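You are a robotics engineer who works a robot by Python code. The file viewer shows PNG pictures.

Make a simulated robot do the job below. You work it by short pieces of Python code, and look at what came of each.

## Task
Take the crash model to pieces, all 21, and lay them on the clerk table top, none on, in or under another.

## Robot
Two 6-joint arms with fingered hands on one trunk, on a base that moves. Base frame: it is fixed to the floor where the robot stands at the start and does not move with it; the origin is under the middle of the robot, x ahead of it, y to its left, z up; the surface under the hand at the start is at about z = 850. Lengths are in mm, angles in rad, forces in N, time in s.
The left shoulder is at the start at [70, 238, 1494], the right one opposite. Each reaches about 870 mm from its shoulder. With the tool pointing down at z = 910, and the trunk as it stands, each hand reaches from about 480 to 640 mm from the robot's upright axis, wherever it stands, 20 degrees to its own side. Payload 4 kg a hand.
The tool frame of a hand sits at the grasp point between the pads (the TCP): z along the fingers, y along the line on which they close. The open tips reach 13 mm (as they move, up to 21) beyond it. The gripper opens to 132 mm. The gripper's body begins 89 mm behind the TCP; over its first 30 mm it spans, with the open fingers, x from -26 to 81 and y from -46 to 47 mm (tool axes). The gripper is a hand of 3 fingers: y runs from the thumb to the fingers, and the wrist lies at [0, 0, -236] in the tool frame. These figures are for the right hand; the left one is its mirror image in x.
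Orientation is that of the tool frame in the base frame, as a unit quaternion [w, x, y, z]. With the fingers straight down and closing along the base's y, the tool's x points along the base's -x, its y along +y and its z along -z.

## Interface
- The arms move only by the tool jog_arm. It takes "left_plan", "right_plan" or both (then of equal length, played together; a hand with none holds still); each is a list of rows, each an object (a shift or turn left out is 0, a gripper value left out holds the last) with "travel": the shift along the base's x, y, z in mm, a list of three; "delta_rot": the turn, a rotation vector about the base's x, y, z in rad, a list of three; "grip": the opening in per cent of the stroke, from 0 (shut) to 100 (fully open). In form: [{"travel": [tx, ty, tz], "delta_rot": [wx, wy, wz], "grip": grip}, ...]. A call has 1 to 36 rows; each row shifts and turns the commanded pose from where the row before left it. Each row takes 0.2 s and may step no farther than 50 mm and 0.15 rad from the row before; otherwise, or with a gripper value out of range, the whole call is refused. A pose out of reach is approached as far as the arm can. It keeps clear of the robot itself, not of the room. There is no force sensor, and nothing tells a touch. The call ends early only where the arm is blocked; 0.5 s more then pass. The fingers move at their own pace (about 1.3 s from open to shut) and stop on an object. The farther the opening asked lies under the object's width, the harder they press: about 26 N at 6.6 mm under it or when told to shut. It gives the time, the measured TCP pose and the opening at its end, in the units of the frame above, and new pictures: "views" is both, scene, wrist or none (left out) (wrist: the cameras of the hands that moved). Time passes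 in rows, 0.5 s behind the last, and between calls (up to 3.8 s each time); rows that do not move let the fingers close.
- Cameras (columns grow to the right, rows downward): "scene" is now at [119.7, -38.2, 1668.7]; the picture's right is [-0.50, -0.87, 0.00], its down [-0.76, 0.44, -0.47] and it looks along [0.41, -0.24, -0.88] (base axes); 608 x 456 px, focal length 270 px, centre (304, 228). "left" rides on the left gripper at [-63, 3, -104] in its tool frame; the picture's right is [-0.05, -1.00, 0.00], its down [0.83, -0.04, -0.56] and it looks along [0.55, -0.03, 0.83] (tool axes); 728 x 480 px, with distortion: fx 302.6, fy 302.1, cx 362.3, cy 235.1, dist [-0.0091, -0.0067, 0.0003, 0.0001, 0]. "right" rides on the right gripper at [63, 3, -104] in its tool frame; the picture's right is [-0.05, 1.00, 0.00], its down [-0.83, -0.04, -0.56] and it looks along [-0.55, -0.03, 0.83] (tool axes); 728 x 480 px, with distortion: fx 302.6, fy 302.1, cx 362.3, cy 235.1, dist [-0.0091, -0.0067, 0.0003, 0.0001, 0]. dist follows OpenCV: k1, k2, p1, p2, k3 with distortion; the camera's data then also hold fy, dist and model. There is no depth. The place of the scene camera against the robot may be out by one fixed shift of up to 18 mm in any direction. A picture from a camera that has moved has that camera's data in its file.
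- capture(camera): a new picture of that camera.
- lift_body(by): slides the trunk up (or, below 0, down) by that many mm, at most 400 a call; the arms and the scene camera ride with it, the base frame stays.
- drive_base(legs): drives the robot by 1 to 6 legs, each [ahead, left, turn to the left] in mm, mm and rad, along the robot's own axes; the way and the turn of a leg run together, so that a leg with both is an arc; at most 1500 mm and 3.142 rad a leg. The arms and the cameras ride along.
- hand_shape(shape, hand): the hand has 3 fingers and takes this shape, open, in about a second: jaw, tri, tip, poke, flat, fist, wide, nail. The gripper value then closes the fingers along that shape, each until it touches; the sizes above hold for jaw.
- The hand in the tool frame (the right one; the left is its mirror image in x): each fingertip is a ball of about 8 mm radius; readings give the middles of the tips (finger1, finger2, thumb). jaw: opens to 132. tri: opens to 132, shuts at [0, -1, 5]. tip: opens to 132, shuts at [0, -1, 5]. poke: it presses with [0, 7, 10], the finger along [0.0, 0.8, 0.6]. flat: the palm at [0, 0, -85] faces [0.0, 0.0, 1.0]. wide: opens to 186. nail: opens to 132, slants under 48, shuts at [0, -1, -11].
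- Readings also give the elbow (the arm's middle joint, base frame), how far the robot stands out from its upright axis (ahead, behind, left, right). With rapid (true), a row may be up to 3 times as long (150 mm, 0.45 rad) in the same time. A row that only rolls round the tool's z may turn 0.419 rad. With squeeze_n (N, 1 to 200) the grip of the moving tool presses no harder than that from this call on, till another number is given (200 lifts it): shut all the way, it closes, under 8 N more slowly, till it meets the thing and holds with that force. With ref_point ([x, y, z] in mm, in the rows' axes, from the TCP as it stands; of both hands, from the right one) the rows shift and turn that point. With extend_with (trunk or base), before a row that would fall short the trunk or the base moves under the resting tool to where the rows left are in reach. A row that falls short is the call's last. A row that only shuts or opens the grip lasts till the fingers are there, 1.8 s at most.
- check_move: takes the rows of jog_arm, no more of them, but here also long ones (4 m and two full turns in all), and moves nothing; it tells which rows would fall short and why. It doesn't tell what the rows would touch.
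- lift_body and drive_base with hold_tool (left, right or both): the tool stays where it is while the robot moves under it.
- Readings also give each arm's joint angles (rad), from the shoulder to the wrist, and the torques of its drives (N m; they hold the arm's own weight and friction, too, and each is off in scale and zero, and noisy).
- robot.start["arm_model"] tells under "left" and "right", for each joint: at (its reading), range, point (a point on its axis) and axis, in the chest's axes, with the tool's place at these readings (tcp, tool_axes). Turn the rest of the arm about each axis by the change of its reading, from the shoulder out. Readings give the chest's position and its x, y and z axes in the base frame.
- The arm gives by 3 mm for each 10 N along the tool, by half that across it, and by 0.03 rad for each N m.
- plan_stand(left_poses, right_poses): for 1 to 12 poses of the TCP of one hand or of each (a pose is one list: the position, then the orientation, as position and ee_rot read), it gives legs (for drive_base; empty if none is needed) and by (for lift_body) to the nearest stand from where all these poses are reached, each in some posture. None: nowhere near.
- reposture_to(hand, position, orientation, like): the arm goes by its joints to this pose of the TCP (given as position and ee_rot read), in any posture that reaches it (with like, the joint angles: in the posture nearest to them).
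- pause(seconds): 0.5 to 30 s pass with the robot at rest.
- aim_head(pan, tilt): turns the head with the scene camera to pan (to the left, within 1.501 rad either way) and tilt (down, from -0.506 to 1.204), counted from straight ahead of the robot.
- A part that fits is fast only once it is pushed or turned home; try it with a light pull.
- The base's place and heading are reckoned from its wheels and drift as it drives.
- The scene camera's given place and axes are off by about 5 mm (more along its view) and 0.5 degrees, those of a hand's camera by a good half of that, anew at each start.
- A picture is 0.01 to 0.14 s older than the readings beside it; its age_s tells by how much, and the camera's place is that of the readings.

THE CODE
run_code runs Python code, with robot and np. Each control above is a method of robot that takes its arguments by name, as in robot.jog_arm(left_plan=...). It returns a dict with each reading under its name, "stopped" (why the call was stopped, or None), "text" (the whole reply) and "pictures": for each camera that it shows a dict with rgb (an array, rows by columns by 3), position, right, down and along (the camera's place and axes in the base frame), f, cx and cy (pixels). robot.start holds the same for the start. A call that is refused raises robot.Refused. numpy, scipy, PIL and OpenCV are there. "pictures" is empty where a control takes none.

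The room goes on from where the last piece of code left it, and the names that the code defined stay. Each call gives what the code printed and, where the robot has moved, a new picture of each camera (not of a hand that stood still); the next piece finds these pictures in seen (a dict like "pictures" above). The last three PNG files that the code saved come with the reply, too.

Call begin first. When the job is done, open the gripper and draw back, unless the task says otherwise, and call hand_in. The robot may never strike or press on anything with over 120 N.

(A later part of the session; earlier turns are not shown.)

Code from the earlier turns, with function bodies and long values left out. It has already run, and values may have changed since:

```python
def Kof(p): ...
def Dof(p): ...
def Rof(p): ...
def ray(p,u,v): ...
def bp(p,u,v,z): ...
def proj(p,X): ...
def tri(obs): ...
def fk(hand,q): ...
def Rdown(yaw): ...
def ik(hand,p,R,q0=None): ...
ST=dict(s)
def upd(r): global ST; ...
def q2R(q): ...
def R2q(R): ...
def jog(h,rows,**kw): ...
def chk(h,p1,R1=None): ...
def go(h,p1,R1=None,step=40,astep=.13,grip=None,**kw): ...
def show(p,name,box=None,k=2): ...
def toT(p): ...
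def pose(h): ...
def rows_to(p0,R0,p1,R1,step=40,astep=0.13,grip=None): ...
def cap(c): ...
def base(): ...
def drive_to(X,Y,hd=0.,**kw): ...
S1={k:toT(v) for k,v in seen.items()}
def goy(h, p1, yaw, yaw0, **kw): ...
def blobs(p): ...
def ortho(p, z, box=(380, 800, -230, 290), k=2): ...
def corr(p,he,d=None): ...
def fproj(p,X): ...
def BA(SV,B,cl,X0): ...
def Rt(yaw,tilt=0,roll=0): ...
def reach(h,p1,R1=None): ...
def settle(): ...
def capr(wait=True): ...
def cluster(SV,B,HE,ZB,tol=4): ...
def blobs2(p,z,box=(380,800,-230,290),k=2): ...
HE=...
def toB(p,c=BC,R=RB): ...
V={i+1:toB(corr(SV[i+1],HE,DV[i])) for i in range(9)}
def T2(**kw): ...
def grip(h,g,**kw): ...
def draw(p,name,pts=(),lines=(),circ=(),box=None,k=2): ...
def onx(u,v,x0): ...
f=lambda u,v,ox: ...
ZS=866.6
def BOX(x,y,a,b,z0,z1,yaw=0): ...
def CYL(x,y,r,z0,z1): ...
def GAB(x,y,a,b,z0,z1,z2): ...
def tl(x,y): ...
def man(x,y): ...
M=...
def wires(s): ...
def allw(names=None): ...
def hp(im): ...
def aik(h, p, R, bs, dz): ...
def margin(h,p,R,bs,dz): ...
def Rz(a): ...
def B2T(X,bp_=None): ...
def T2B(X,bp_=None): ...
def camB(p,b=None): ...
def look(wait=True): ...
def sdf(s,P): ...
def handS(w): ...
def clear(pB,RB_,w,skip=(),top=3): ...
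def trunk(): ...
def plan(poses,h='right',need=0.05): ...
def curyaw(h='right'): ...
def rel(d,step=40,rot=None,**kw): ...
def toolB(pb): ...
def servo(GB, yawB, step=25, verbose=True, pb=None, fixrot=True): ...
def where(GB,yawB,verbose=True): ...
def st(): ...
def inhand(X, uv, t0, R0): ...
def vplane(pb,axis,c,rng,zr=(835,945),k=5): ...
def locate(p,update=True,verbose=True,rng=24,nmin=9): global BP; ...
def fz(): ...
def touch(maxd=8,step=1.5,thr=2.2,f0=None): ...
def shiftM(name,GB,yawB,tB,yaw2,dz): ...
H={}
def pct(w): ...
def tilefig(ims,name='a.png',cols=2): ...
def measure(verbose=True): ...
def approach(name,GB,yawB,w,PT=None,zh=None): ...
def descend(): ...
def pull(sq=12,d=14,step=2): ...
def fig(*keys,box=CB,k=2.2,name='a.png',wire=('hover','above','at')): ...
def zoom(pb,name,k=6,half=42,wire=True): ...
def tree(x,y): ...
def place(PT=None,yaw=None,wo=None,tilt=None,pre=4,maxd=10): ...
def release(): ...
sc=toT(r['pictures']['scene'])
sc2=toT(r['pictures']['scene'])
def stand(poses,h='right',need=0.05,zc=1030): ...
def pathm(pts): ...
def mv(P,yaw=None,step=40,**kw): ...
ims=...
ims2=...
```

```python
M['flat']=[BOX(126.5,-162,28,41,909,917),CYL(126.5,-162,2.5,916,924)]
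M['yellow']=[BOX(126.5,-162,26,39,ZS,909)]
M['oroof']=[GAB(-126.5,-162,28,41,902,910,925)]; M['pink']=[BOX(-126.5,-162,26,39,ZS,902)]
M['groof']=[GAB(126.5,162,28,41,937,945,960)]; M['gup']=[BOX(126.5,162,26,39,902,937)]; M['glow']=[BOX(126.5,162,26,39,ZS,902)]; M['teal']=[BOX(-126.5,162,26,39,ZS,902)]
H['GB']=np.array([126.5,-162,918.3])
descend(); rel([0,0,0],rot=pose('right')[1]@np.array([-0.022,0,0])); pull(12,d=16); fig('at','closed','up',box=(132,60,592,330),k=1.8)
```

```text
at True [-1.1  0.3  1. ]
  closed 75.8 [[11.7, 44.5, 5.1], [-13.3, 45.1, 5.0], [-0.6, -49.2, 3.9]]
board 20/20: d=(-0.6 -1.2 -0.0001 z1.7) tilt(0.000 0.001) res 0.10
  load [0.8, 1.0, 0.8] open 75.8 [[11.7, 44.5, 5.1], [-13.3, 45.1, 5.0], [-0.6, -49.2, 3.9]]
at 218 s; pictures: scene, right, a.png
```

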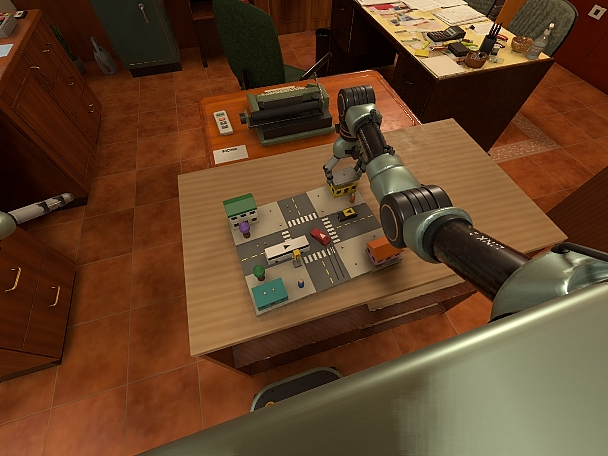

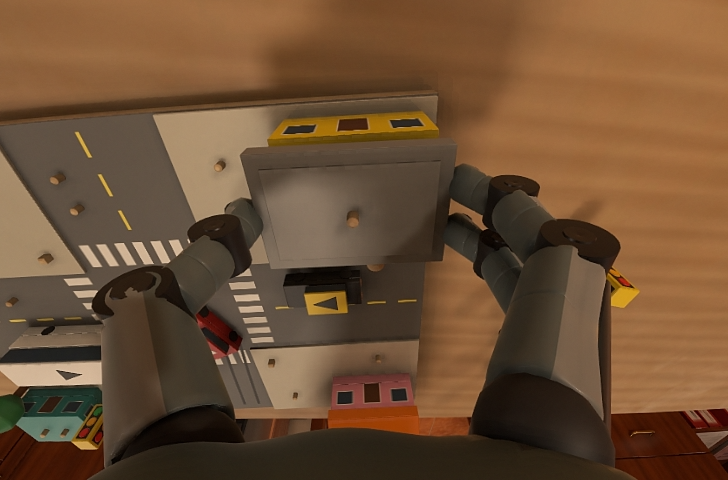

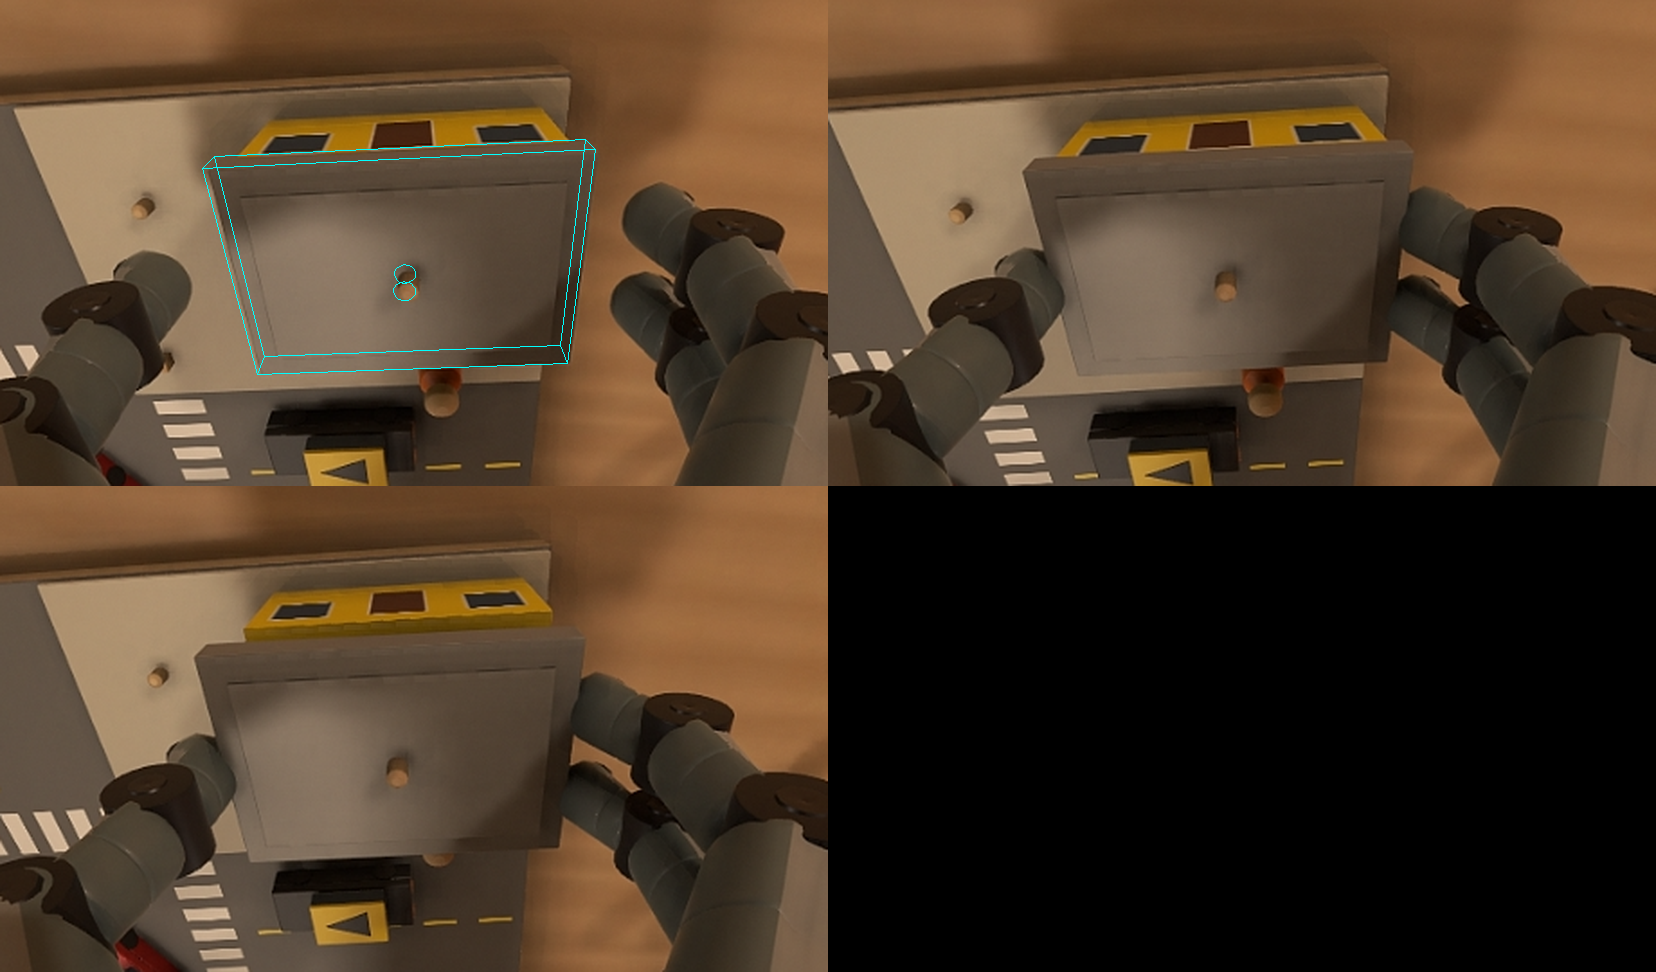

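```python
if place(PT=(675,-610),tilt=[-0.022,0,0],pre=7,wo=98): release(); fig('over','down','open','after',wire=('after',),k=1.4,box=(132,30,592,330))
```

```text
place clear [('tl1', 250.4), ('tl1', 250.9), ('tl1', 250.9)]
stand 70 -200 -140 margin 0.06
base [  68.1 -200.4] -0.006
trunk -138 tcp [ 709.5 -503.2 1018.8]
locate: too few 0
  over, open 75.8
  expect 858.9
  touch [(864.6, -0.2), (864.4, 1.2), (864.1, 3.5)]
locate: too few 0
done 5 flat
at 237 s; pictures: scene, right, left, a.png
```

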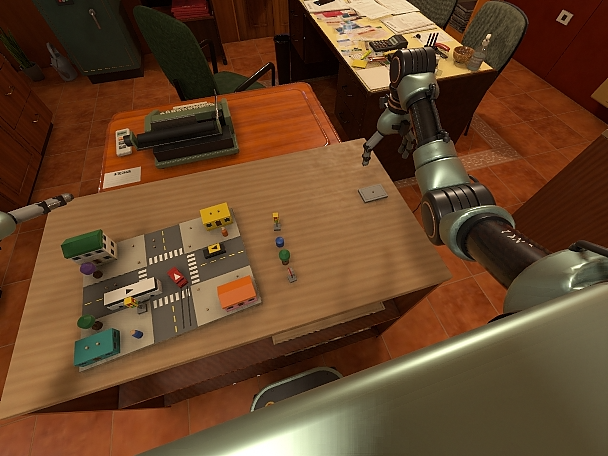

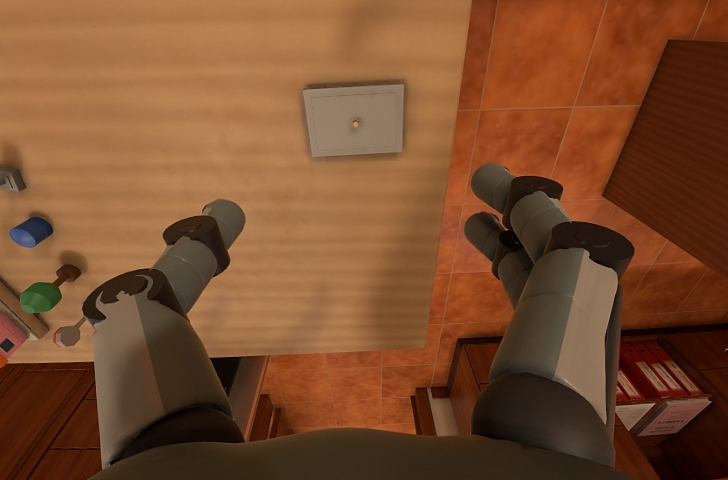

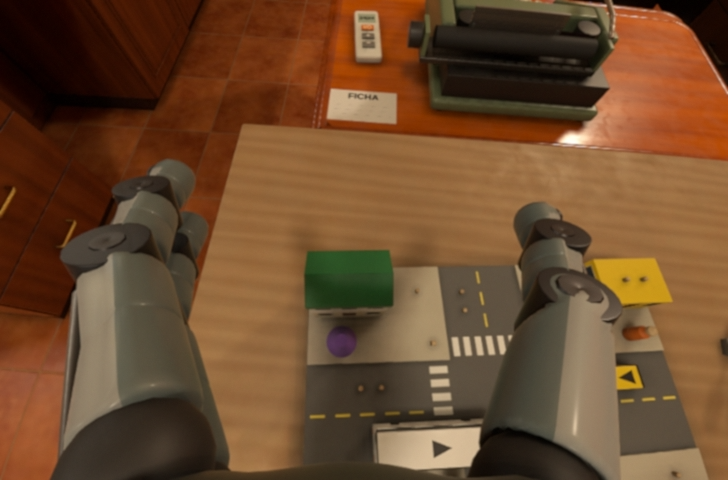

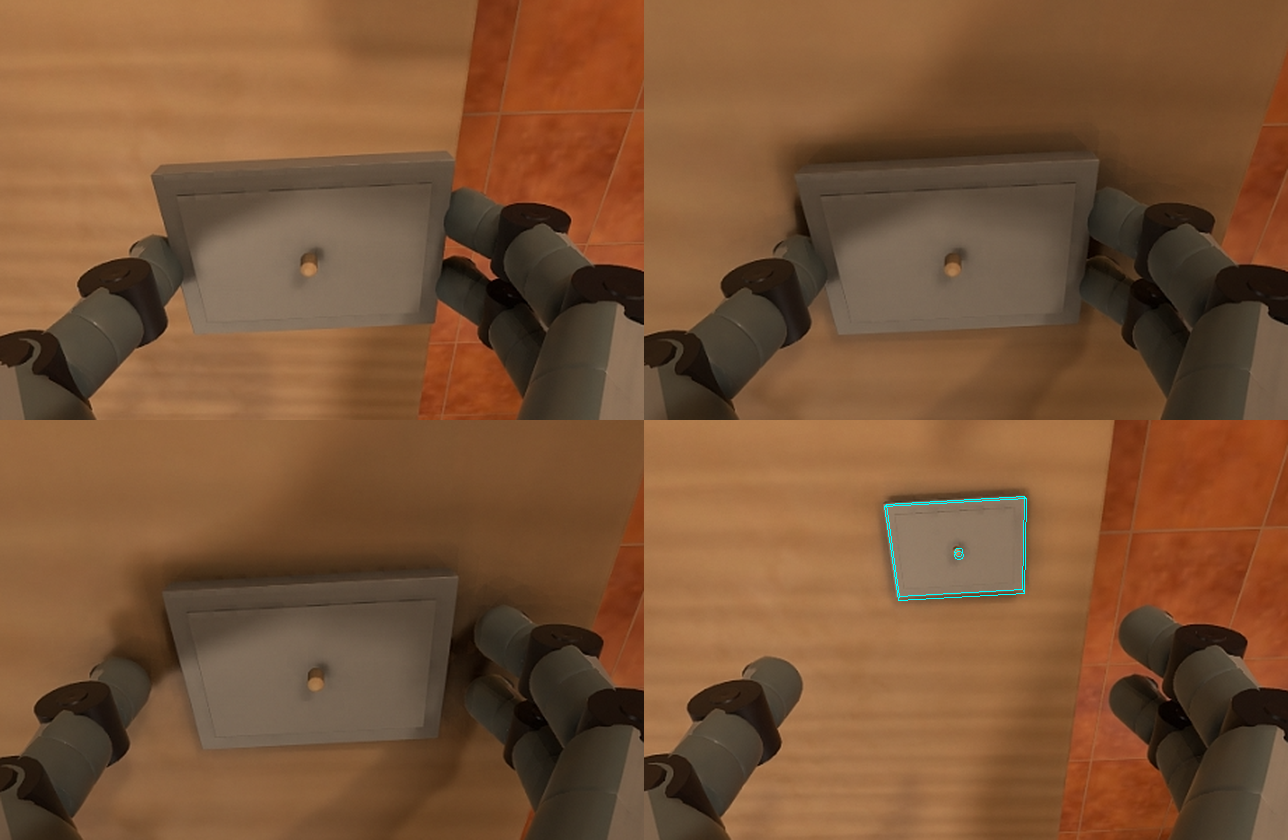

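```python
WB=(132,40,592,340)
def pick(name,GB,yawB,w,sq=12,d=16,PT=None,box=WB,k=1.4,fn='a.png'):
    approach(name,GB,yawB,w,PT=PT); descend()
    assert np.abs(H['t']-H['GB']).max()<3.5
    pull(sq,d=d); fig('above','at','closed','up',box=box,k=k,name=fn)
def put(PT=None,fn='b.png',box=WB,k=1.1,**kw):
    ok=place(PT=PT,**kw)
    if not ok: fig('over','down',box=box,k=2,name=fn); raise RuntimeError('no touch')
    release(); fig('over','down','open','after',wire=('after',),k=k,box=box,name=fn)
M['yellow']+=[CYL(126.5,-162+s_*10.5,2.5,909,916) for s_ in(1,-1)]
pick('yellow',[126.5,-162,899],-np.pi,100,sq=14)
```

```text
clear [('oman', 50.8), ('oman', 53.3), ('oman', 56.9), ('oman', 71.9)] own 11.2
stand 70 40 -140 margin 0.07
base [67.9 37.4] -0.007
trunk -139 tcp [ 689.8 -373.6 1031.3]
board 31/31: d=(-1.0 2.6 -0.0017 z-1.9) tilt(0.000 -0.002) res 0.08
  above True [-1.   2.3 -1.1]
  at True [-0.4 -1.3 -0.2]
  closed 72.8 [[12.3, 43.5, 5.5], [-12.1, 42.7, 5.1], [0.1, -46.3, 4.4]]
board 19/22: d=(0.5 0.6 -0.0003 z-0.0) tilt(0.000 -0.001) res 0.16
  load [1.5, 0.3, 1.2] open 72.8 [[12.3, 43.5, 5.5], [-12.1, 42.7, 5.1], [-0.3, -47.2, 3.1]]
at 252 s; pictures: scene, right, left, a.png
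```

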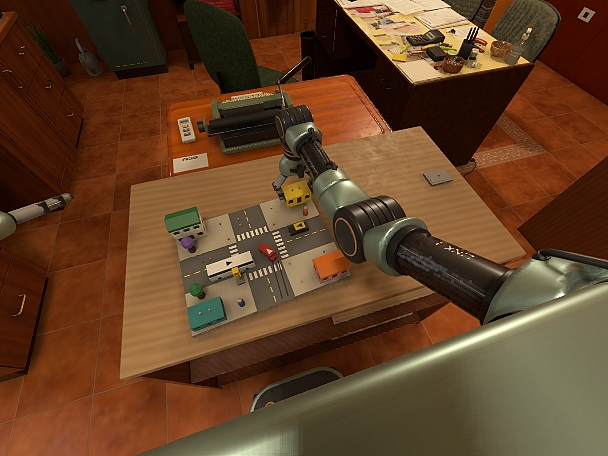

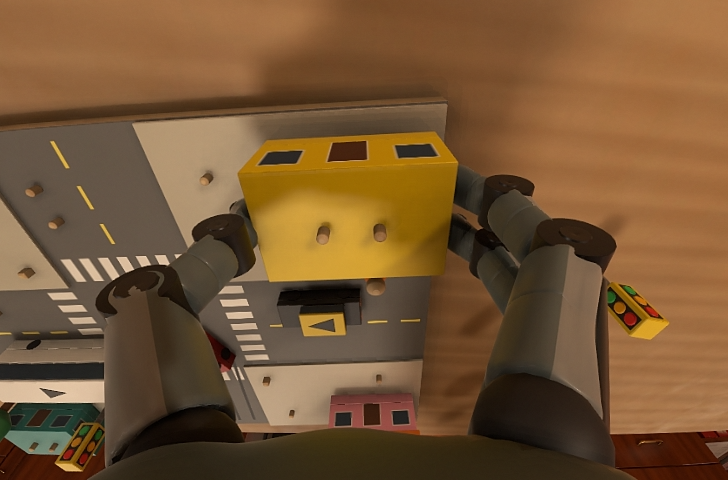

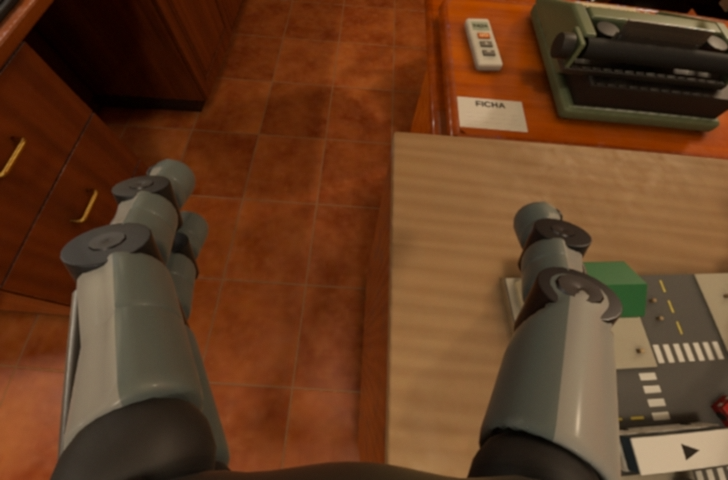

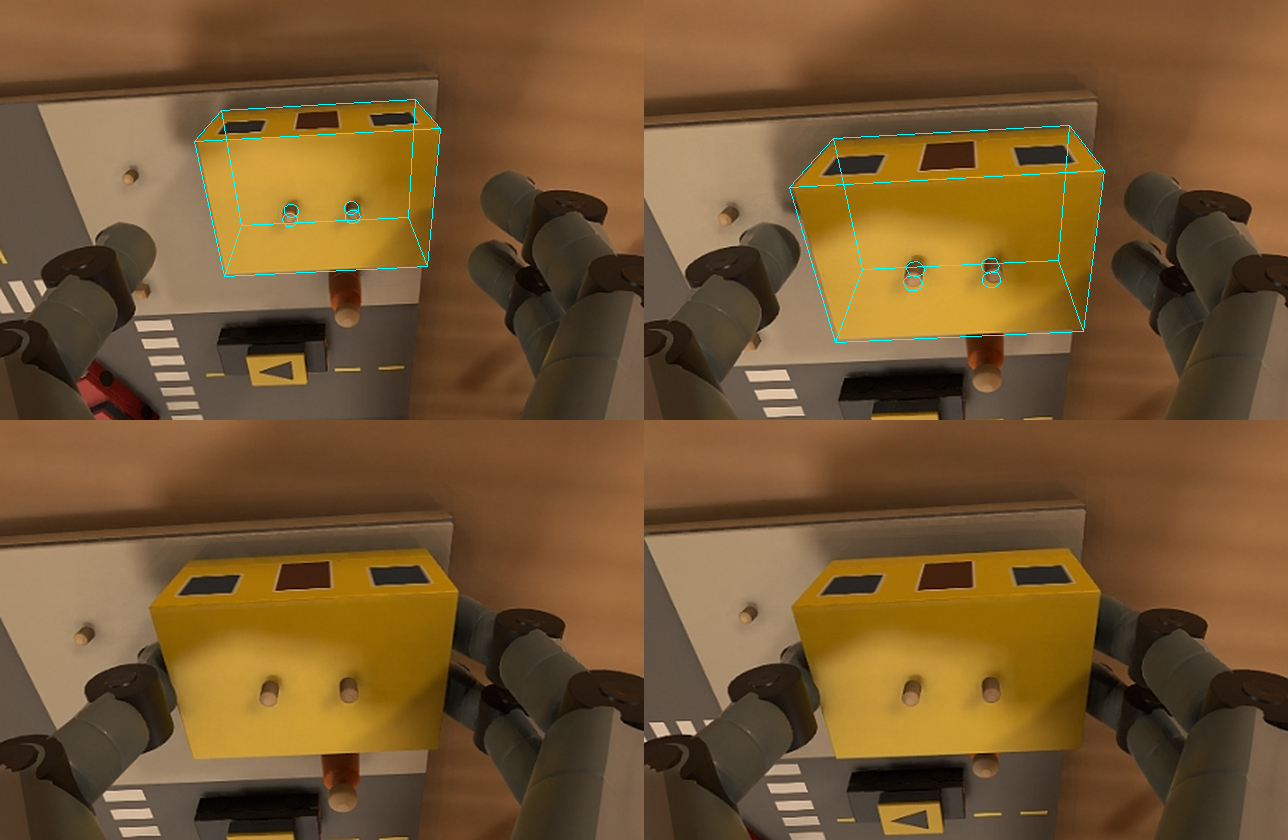

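```python
put((590,-610))
pick('oroof',[-126.5,-162,917],0,104,sq=12)
```

```text
place clear [('flat', 44.8), ('flat', 55.0), ('flat', 69.0)]
stand 70 -40 -138 margin 0.12
base [ 75.5 -37.6] -0.006
trunk -138 tcp [ 713.  -240.4 1020.7]
locate: too few 0
  over, open 72.8
  expect 880.8
  touch [(883.2, 1.2), (880.6, 0.1), (882.5, 0.4), (880.9, 1.3), (880.7, 4.2)]
locate: too few 0
done 6 yellow
clear [('pink', 15.5), ('pink', 24.9), ('pink', 37.4), ('pink', 65.2)] own 11.2
stand 20 80 0 margin 0.11
base [16.7 80.1] -0.008
trunk 0 tcp [ 537.6 -478.8 1029.6]
board 22/26: d=(-0.0 -1.2 -0.0001 z0.7) tilt(-0.003 -0.003) res 0.10
  above True [ 0.6 -0.7 -1.7]
  at True [ 1.  -0.2  0.1]
  closed 76.0 [[11.6, 46.2, 4.6], [-12.1, 45.8, 5.7], [-0.4, -48.5, 3.7]]
board 14/17: d=(-0.4 0.5 0.0018 z0.2) tilt(-0.001 -0.002) res 0.11
  load [0.8, -0.7, -0.1] open 75.9 [[11.8, 45.1, 4.8], [-11.3, 45.1, 5.1], [-0.7, -48.3, 3.5]]
at 293 s; pictures: scene, right, left, b.png, a.png
```

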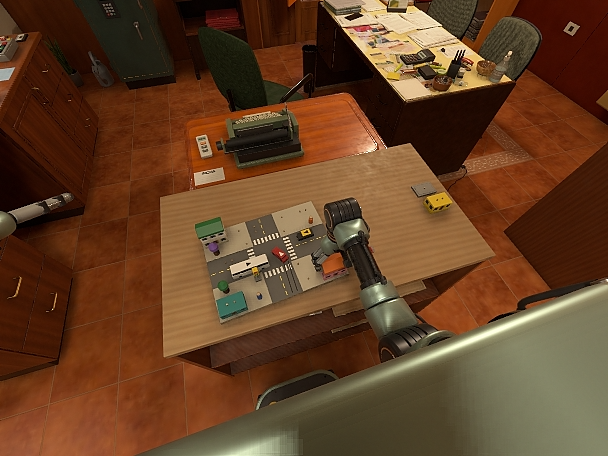

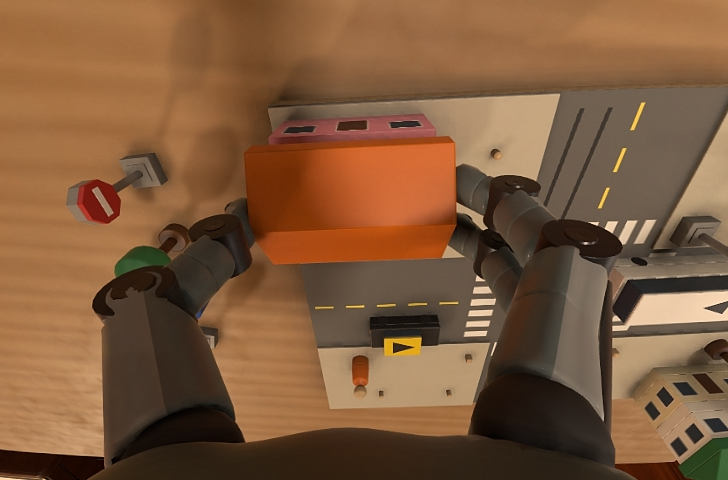

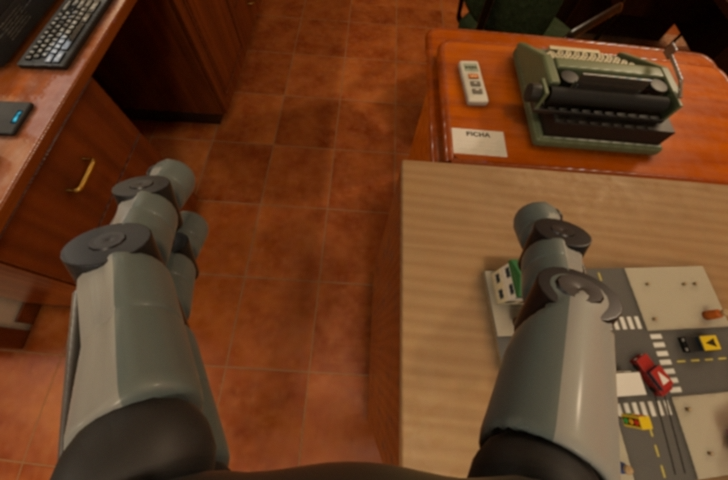

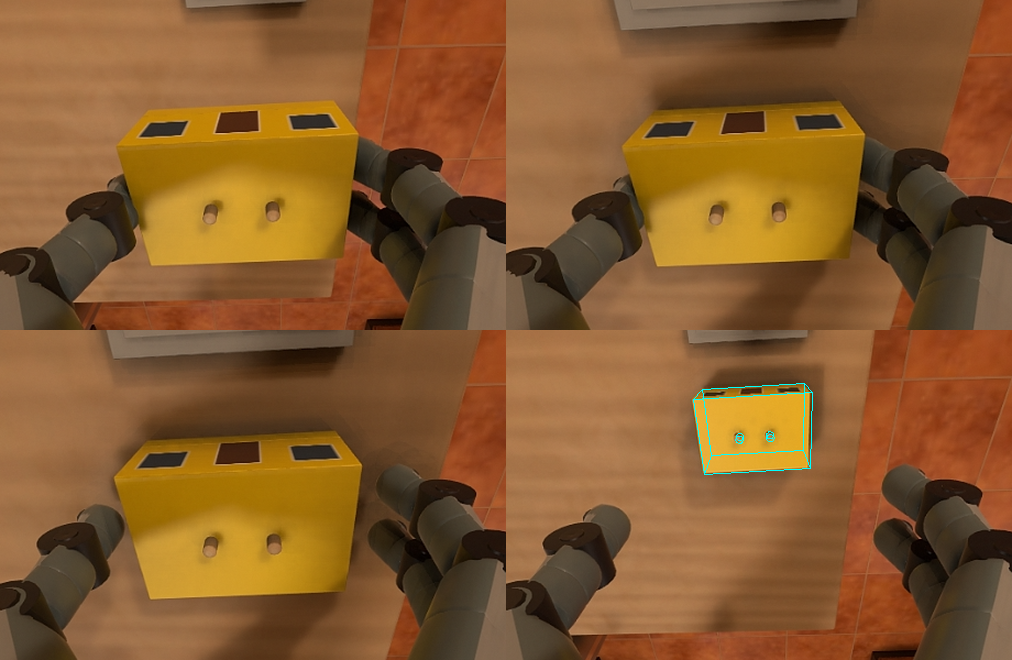

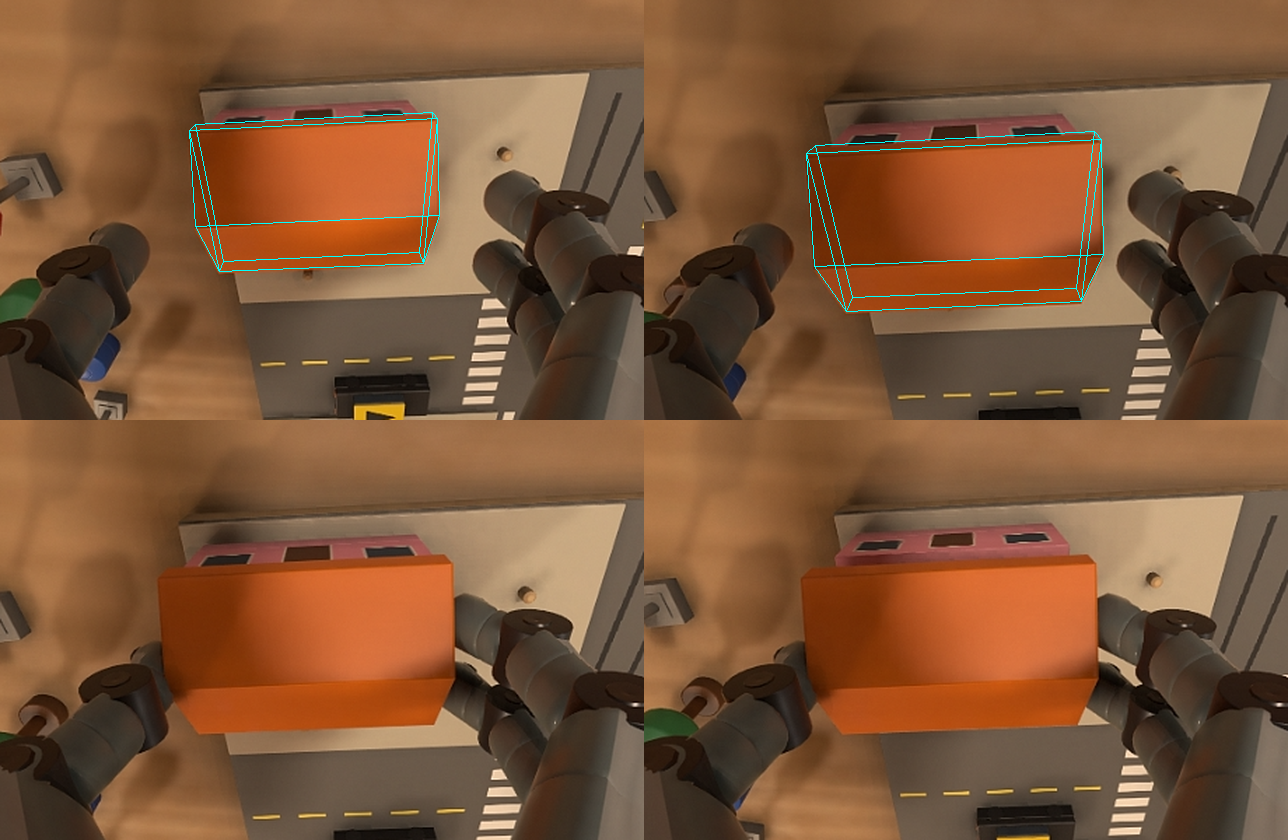

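```python
put((505,-610),yaw=0,pre=5)
M['pink']+=[CYL(-126.5,-162+s_*10.5,2.5,902,909) for s_ in(1,-1)]
pick('pink',[-126.5,-162,895],0,100,sq=14)
```

```text
place clear [('yellow', 42.1), ('yellow', 44.6), ('yellow', 45.2)]
stand 70 -40 -40 margin 0.12
base [ 71.3 -38.1] -0.005
trunk -39 tcp [ 611.8 -239.7 1019.8]
locate: too few 0
  over, open 75.9
  expect 863.7
  touch [(868.8, -0.2), (867.4, -0.3), (864.4, -0.2), (864.0, 0.8), (863.8, 2.6)]
locate: too few 0
done 7 oroof
clear [('stop', 60.2), ('stop', 61.6), ('stop', 65.7), ('stop', 75.9)] own 11.2
stand 20 80 0 margin 0.11
base [21.8 76.2] -0.002
trunk 1 tcp [ 498.1 -479.6 1027.3]
board 21/23: d=(0.1 0.4 -0.0012 z-0.0) tilt(-0.001 -0.002) res 0.09
  above True [-0.6 -1.5 -0.1]
  at True [-0.5  2.4 -0.2]
  at True [ 1.2 -1.   0.5]
  closed 72.0 [[11.7, 44.2, 4.5], [-12.6, 44.2, 5.5], [-0.1, -45.4, 4.5]]
board 13/14: d=(1.6 -0.2 0.0031 z-0.4) tilt(-0.002 -0.001) res 0.10
  load [-0.3, 1.1, 0.6] open 72.0 [[11.7, 44.2, 4.5], [-12.6, 44.2, 5.5], [-0.1, -45.4, 4.5]]
at 333 s; pictures: scene, right, left, b.png, a.png
```

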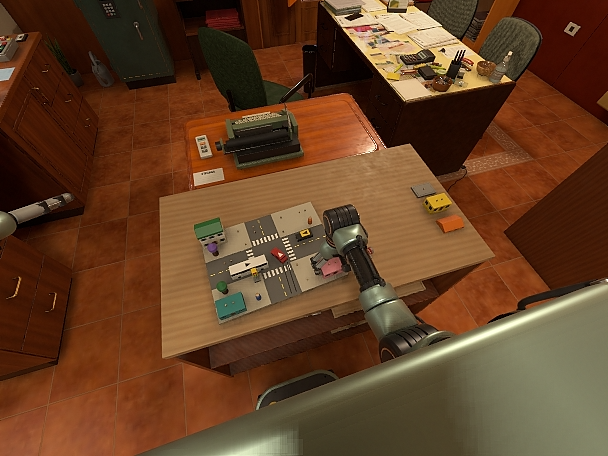

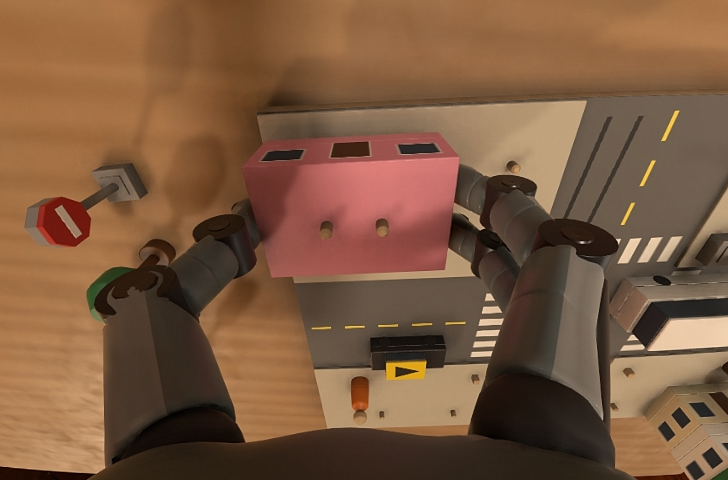

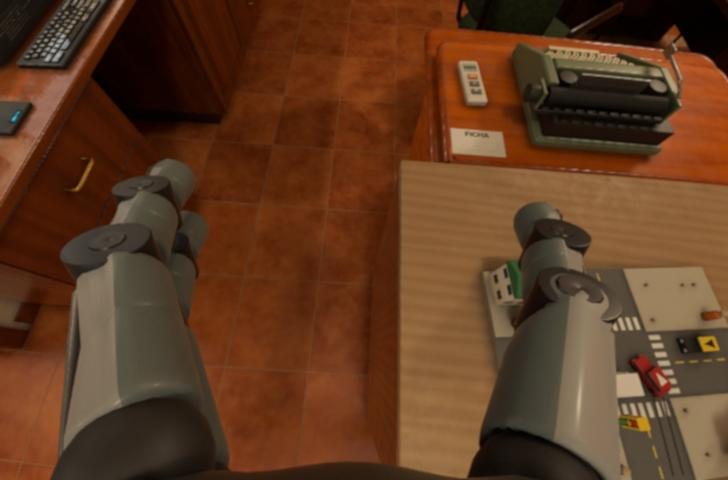

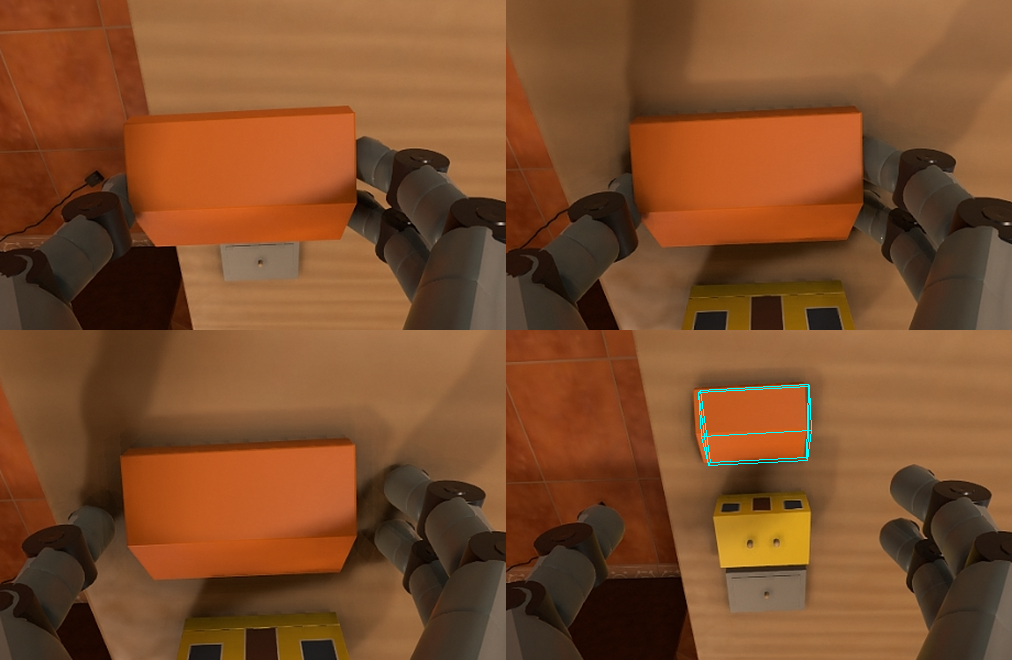

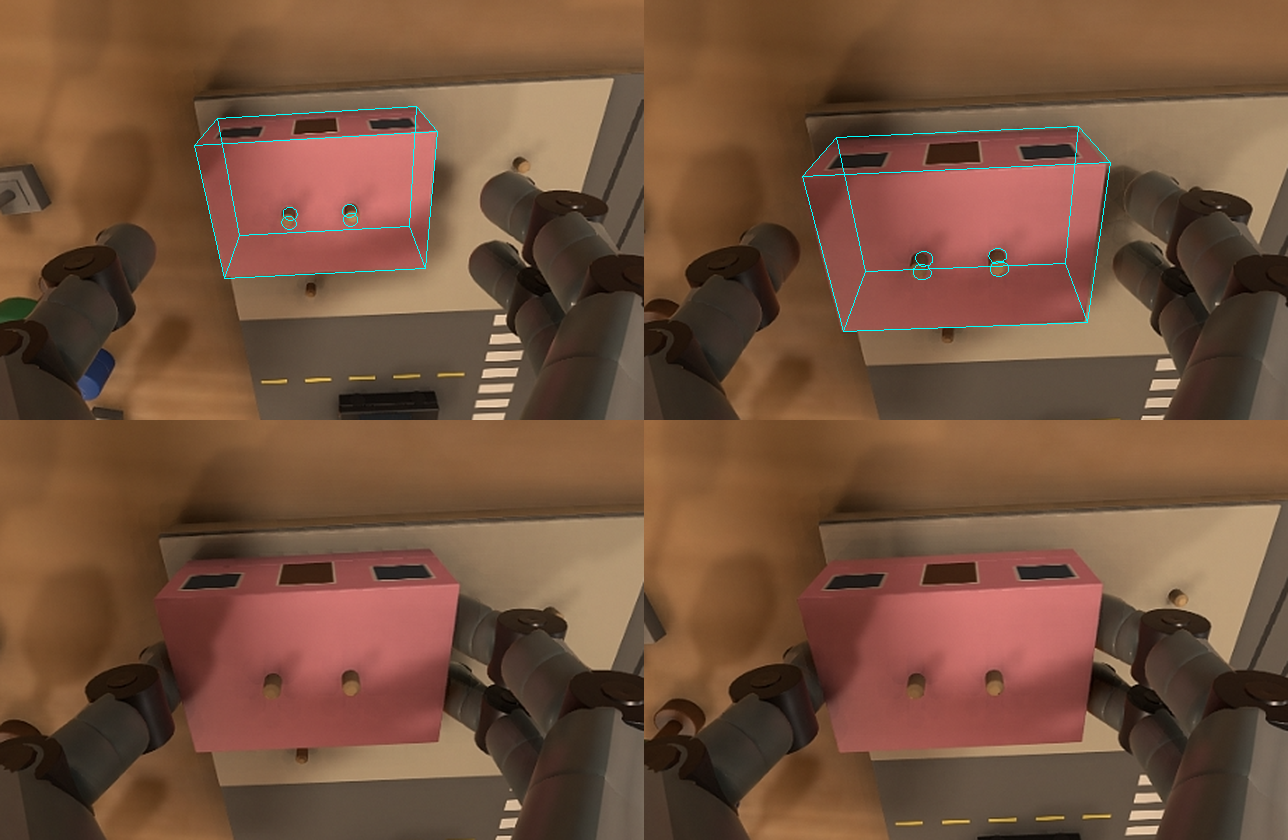

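```python
put((420,-610),yaw=0)
def man(x,y): return [CYL(x,y,7.7,ZS,880),CYL(x,y,6.7,880,891),CYL(x,y,5,891,902)]
M['oman']=man(70,-170); M['bman']=man(-128.3,80)
approach('oman',[70,-167.3,886],-np.pi,36,PT=(410,-270)); descend()
fig('above','at',box=(262,130,462,280),k=4)
```

```text
place clear [('oroof', 44.9), ('oroof', 49.0), ('oroof', 64.7)]
stand 22 -40 0 margin 0.15
base [ 19.4 -41.5] 0.0
trunk -1 tcp [ 502.2 -244.1 1019.7]
locate: too few 0
  over, open 71.9
  expect 877.5
  touch [(880.4, -0.2), (879.1, -0.1), (876.7, -0.2), (876.4, 3.5)]
locate: too few 0
done 8 pink
clear [('taxi', 24.8), ('taxi', 26.7), ('taxi', 32.9), ('taxi', 54.9)] own 10.7
stand 70 60 -60 margin 0.12
base [71.7 61.9] -0.003
trunk -58 tcp [ 552.5 -501.2 1031.4]
board 25/28: d=(-1.2 2.1 -0.0030 z-1.1) tilt(-0.003 0.001) res 0.10
  above True [-0.1  0.3  0.4]
  at True [-0.3 -0.5  0.2]
at 368 s; pictures: scene, right, left, b.png, a.png
```

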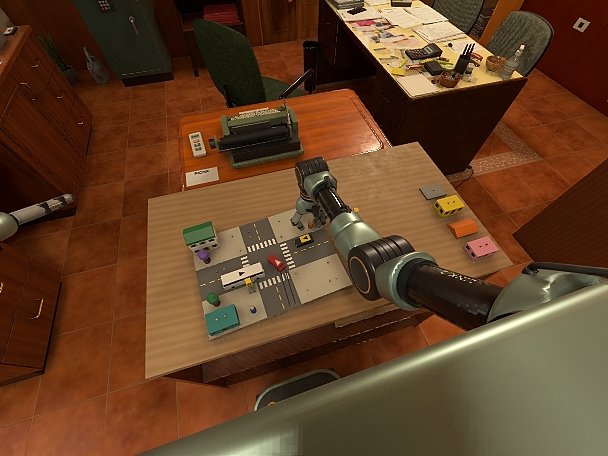

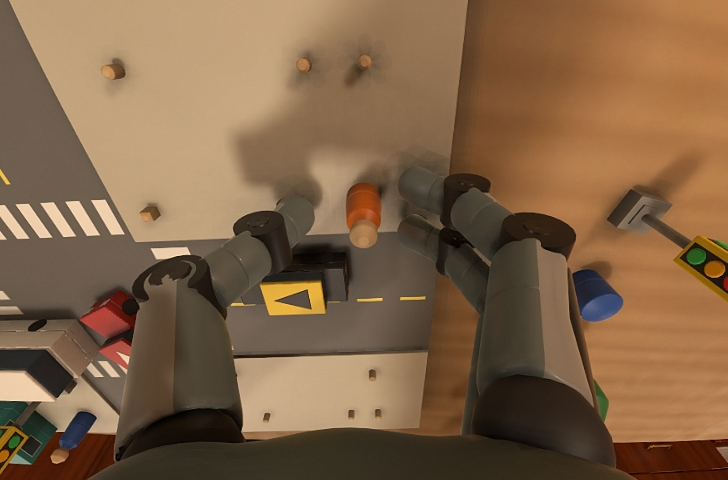

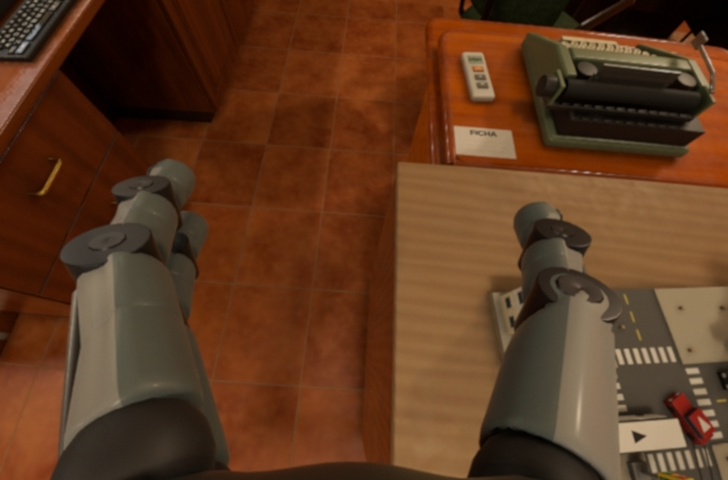

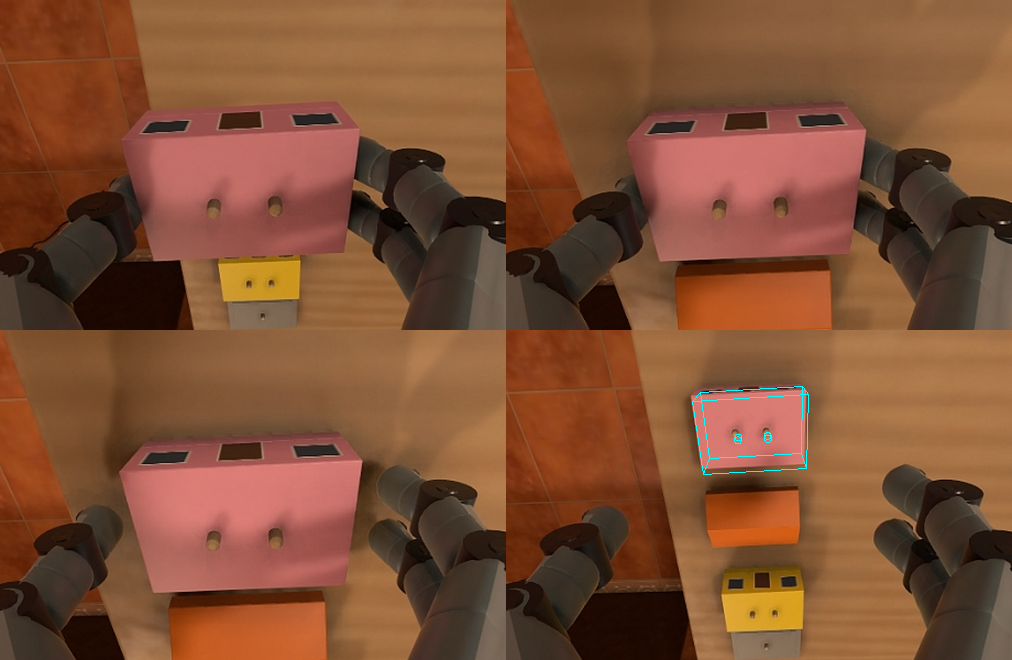

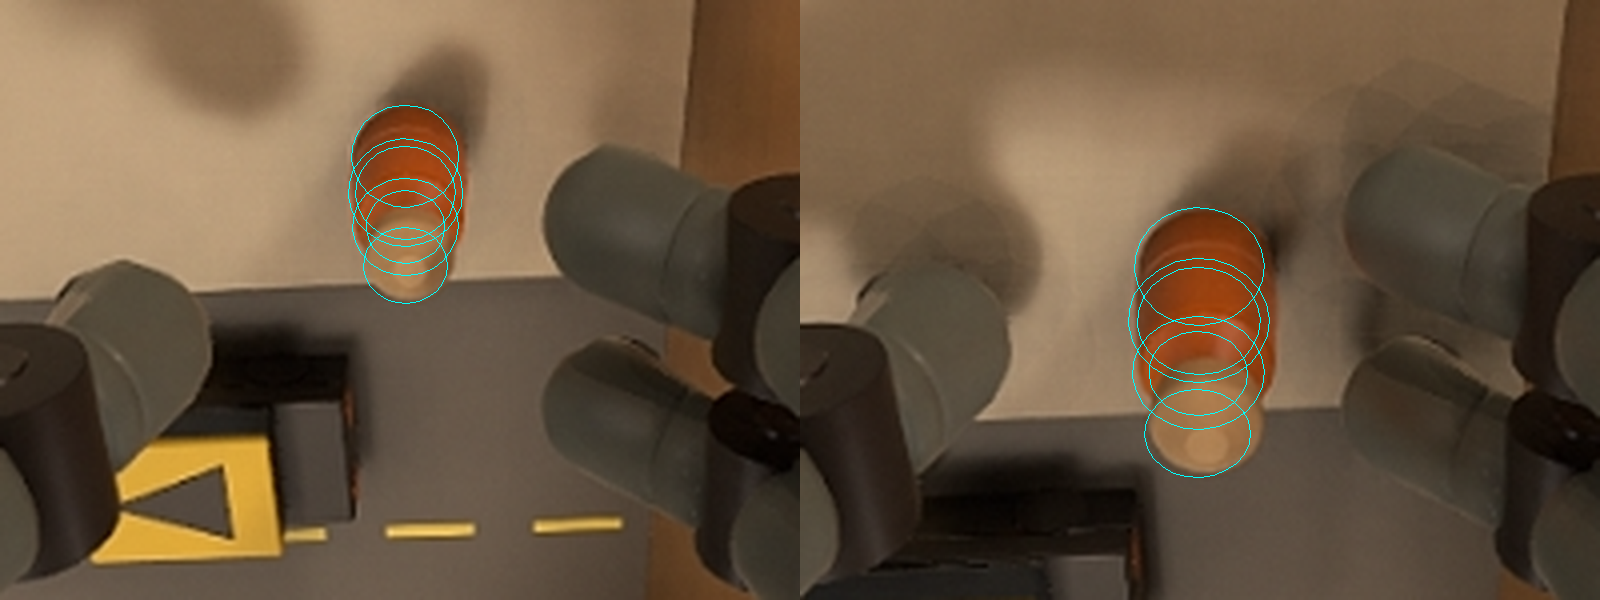

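```python
pull(5,d=14); fig('closed','up',box=(262,130,462,280),k=4)
```

```text
closed 4.9 [[12.0, 11.3, 5.8], [-12.2, 12.0, 5.0], [0.4, -12.0, 4.0]]
board 12/14: d=(0.2 -0.0 -0.0019 z0.5) tilt(0.000 -0.002) res 0.20
  load [0.1, 0.2, 0.3] open 4.7 [[12.0, 11.3, 5.8], [-12.2, 12.0, 5.0], [-0.9, -10.9, 3.7]]
at 373 s; pictures: scene, right, a.png
```

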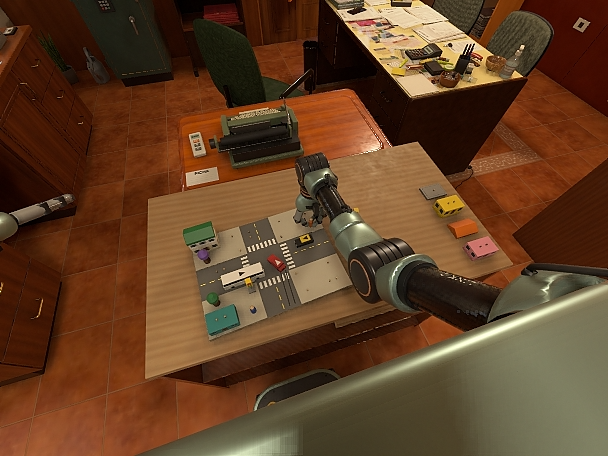

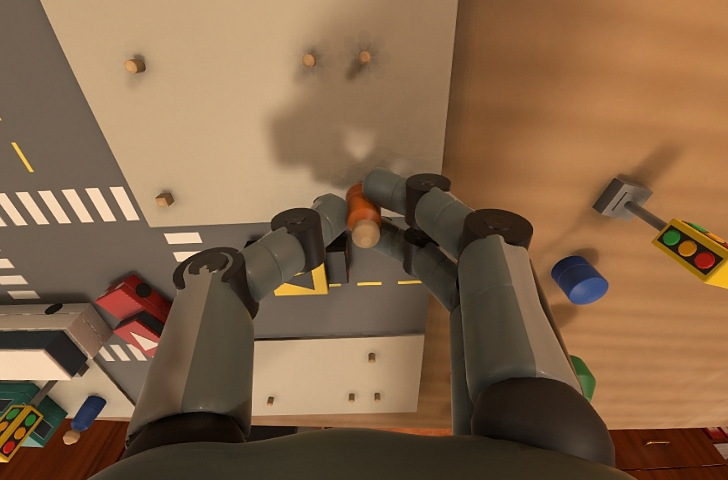

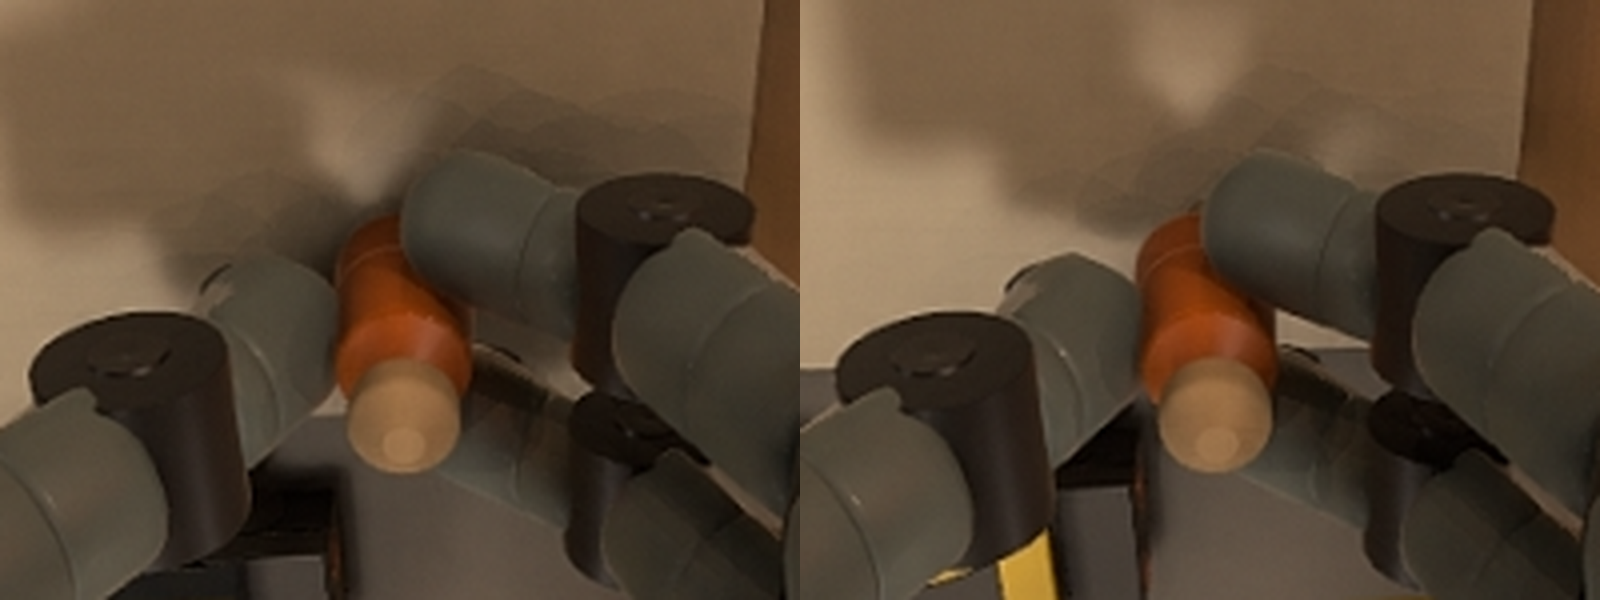

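```python
ok=place(); fig('up','over','down',box=(262,130,462,280),k=3); print(ok,ST['right_opening'])
```

```text
place clear [('stop', 38.7), ('stop', 39.5), ('stop', 39.3)]
locate: too few 1
  over, open 4.3
  expect 868.2
  touch [(871.5, 1.7), (869.9, 1.1), (869.3, 2.1), (867.8, 2.5)]
True 4.2
at 385 s; pictures: scene, right, a.png
```

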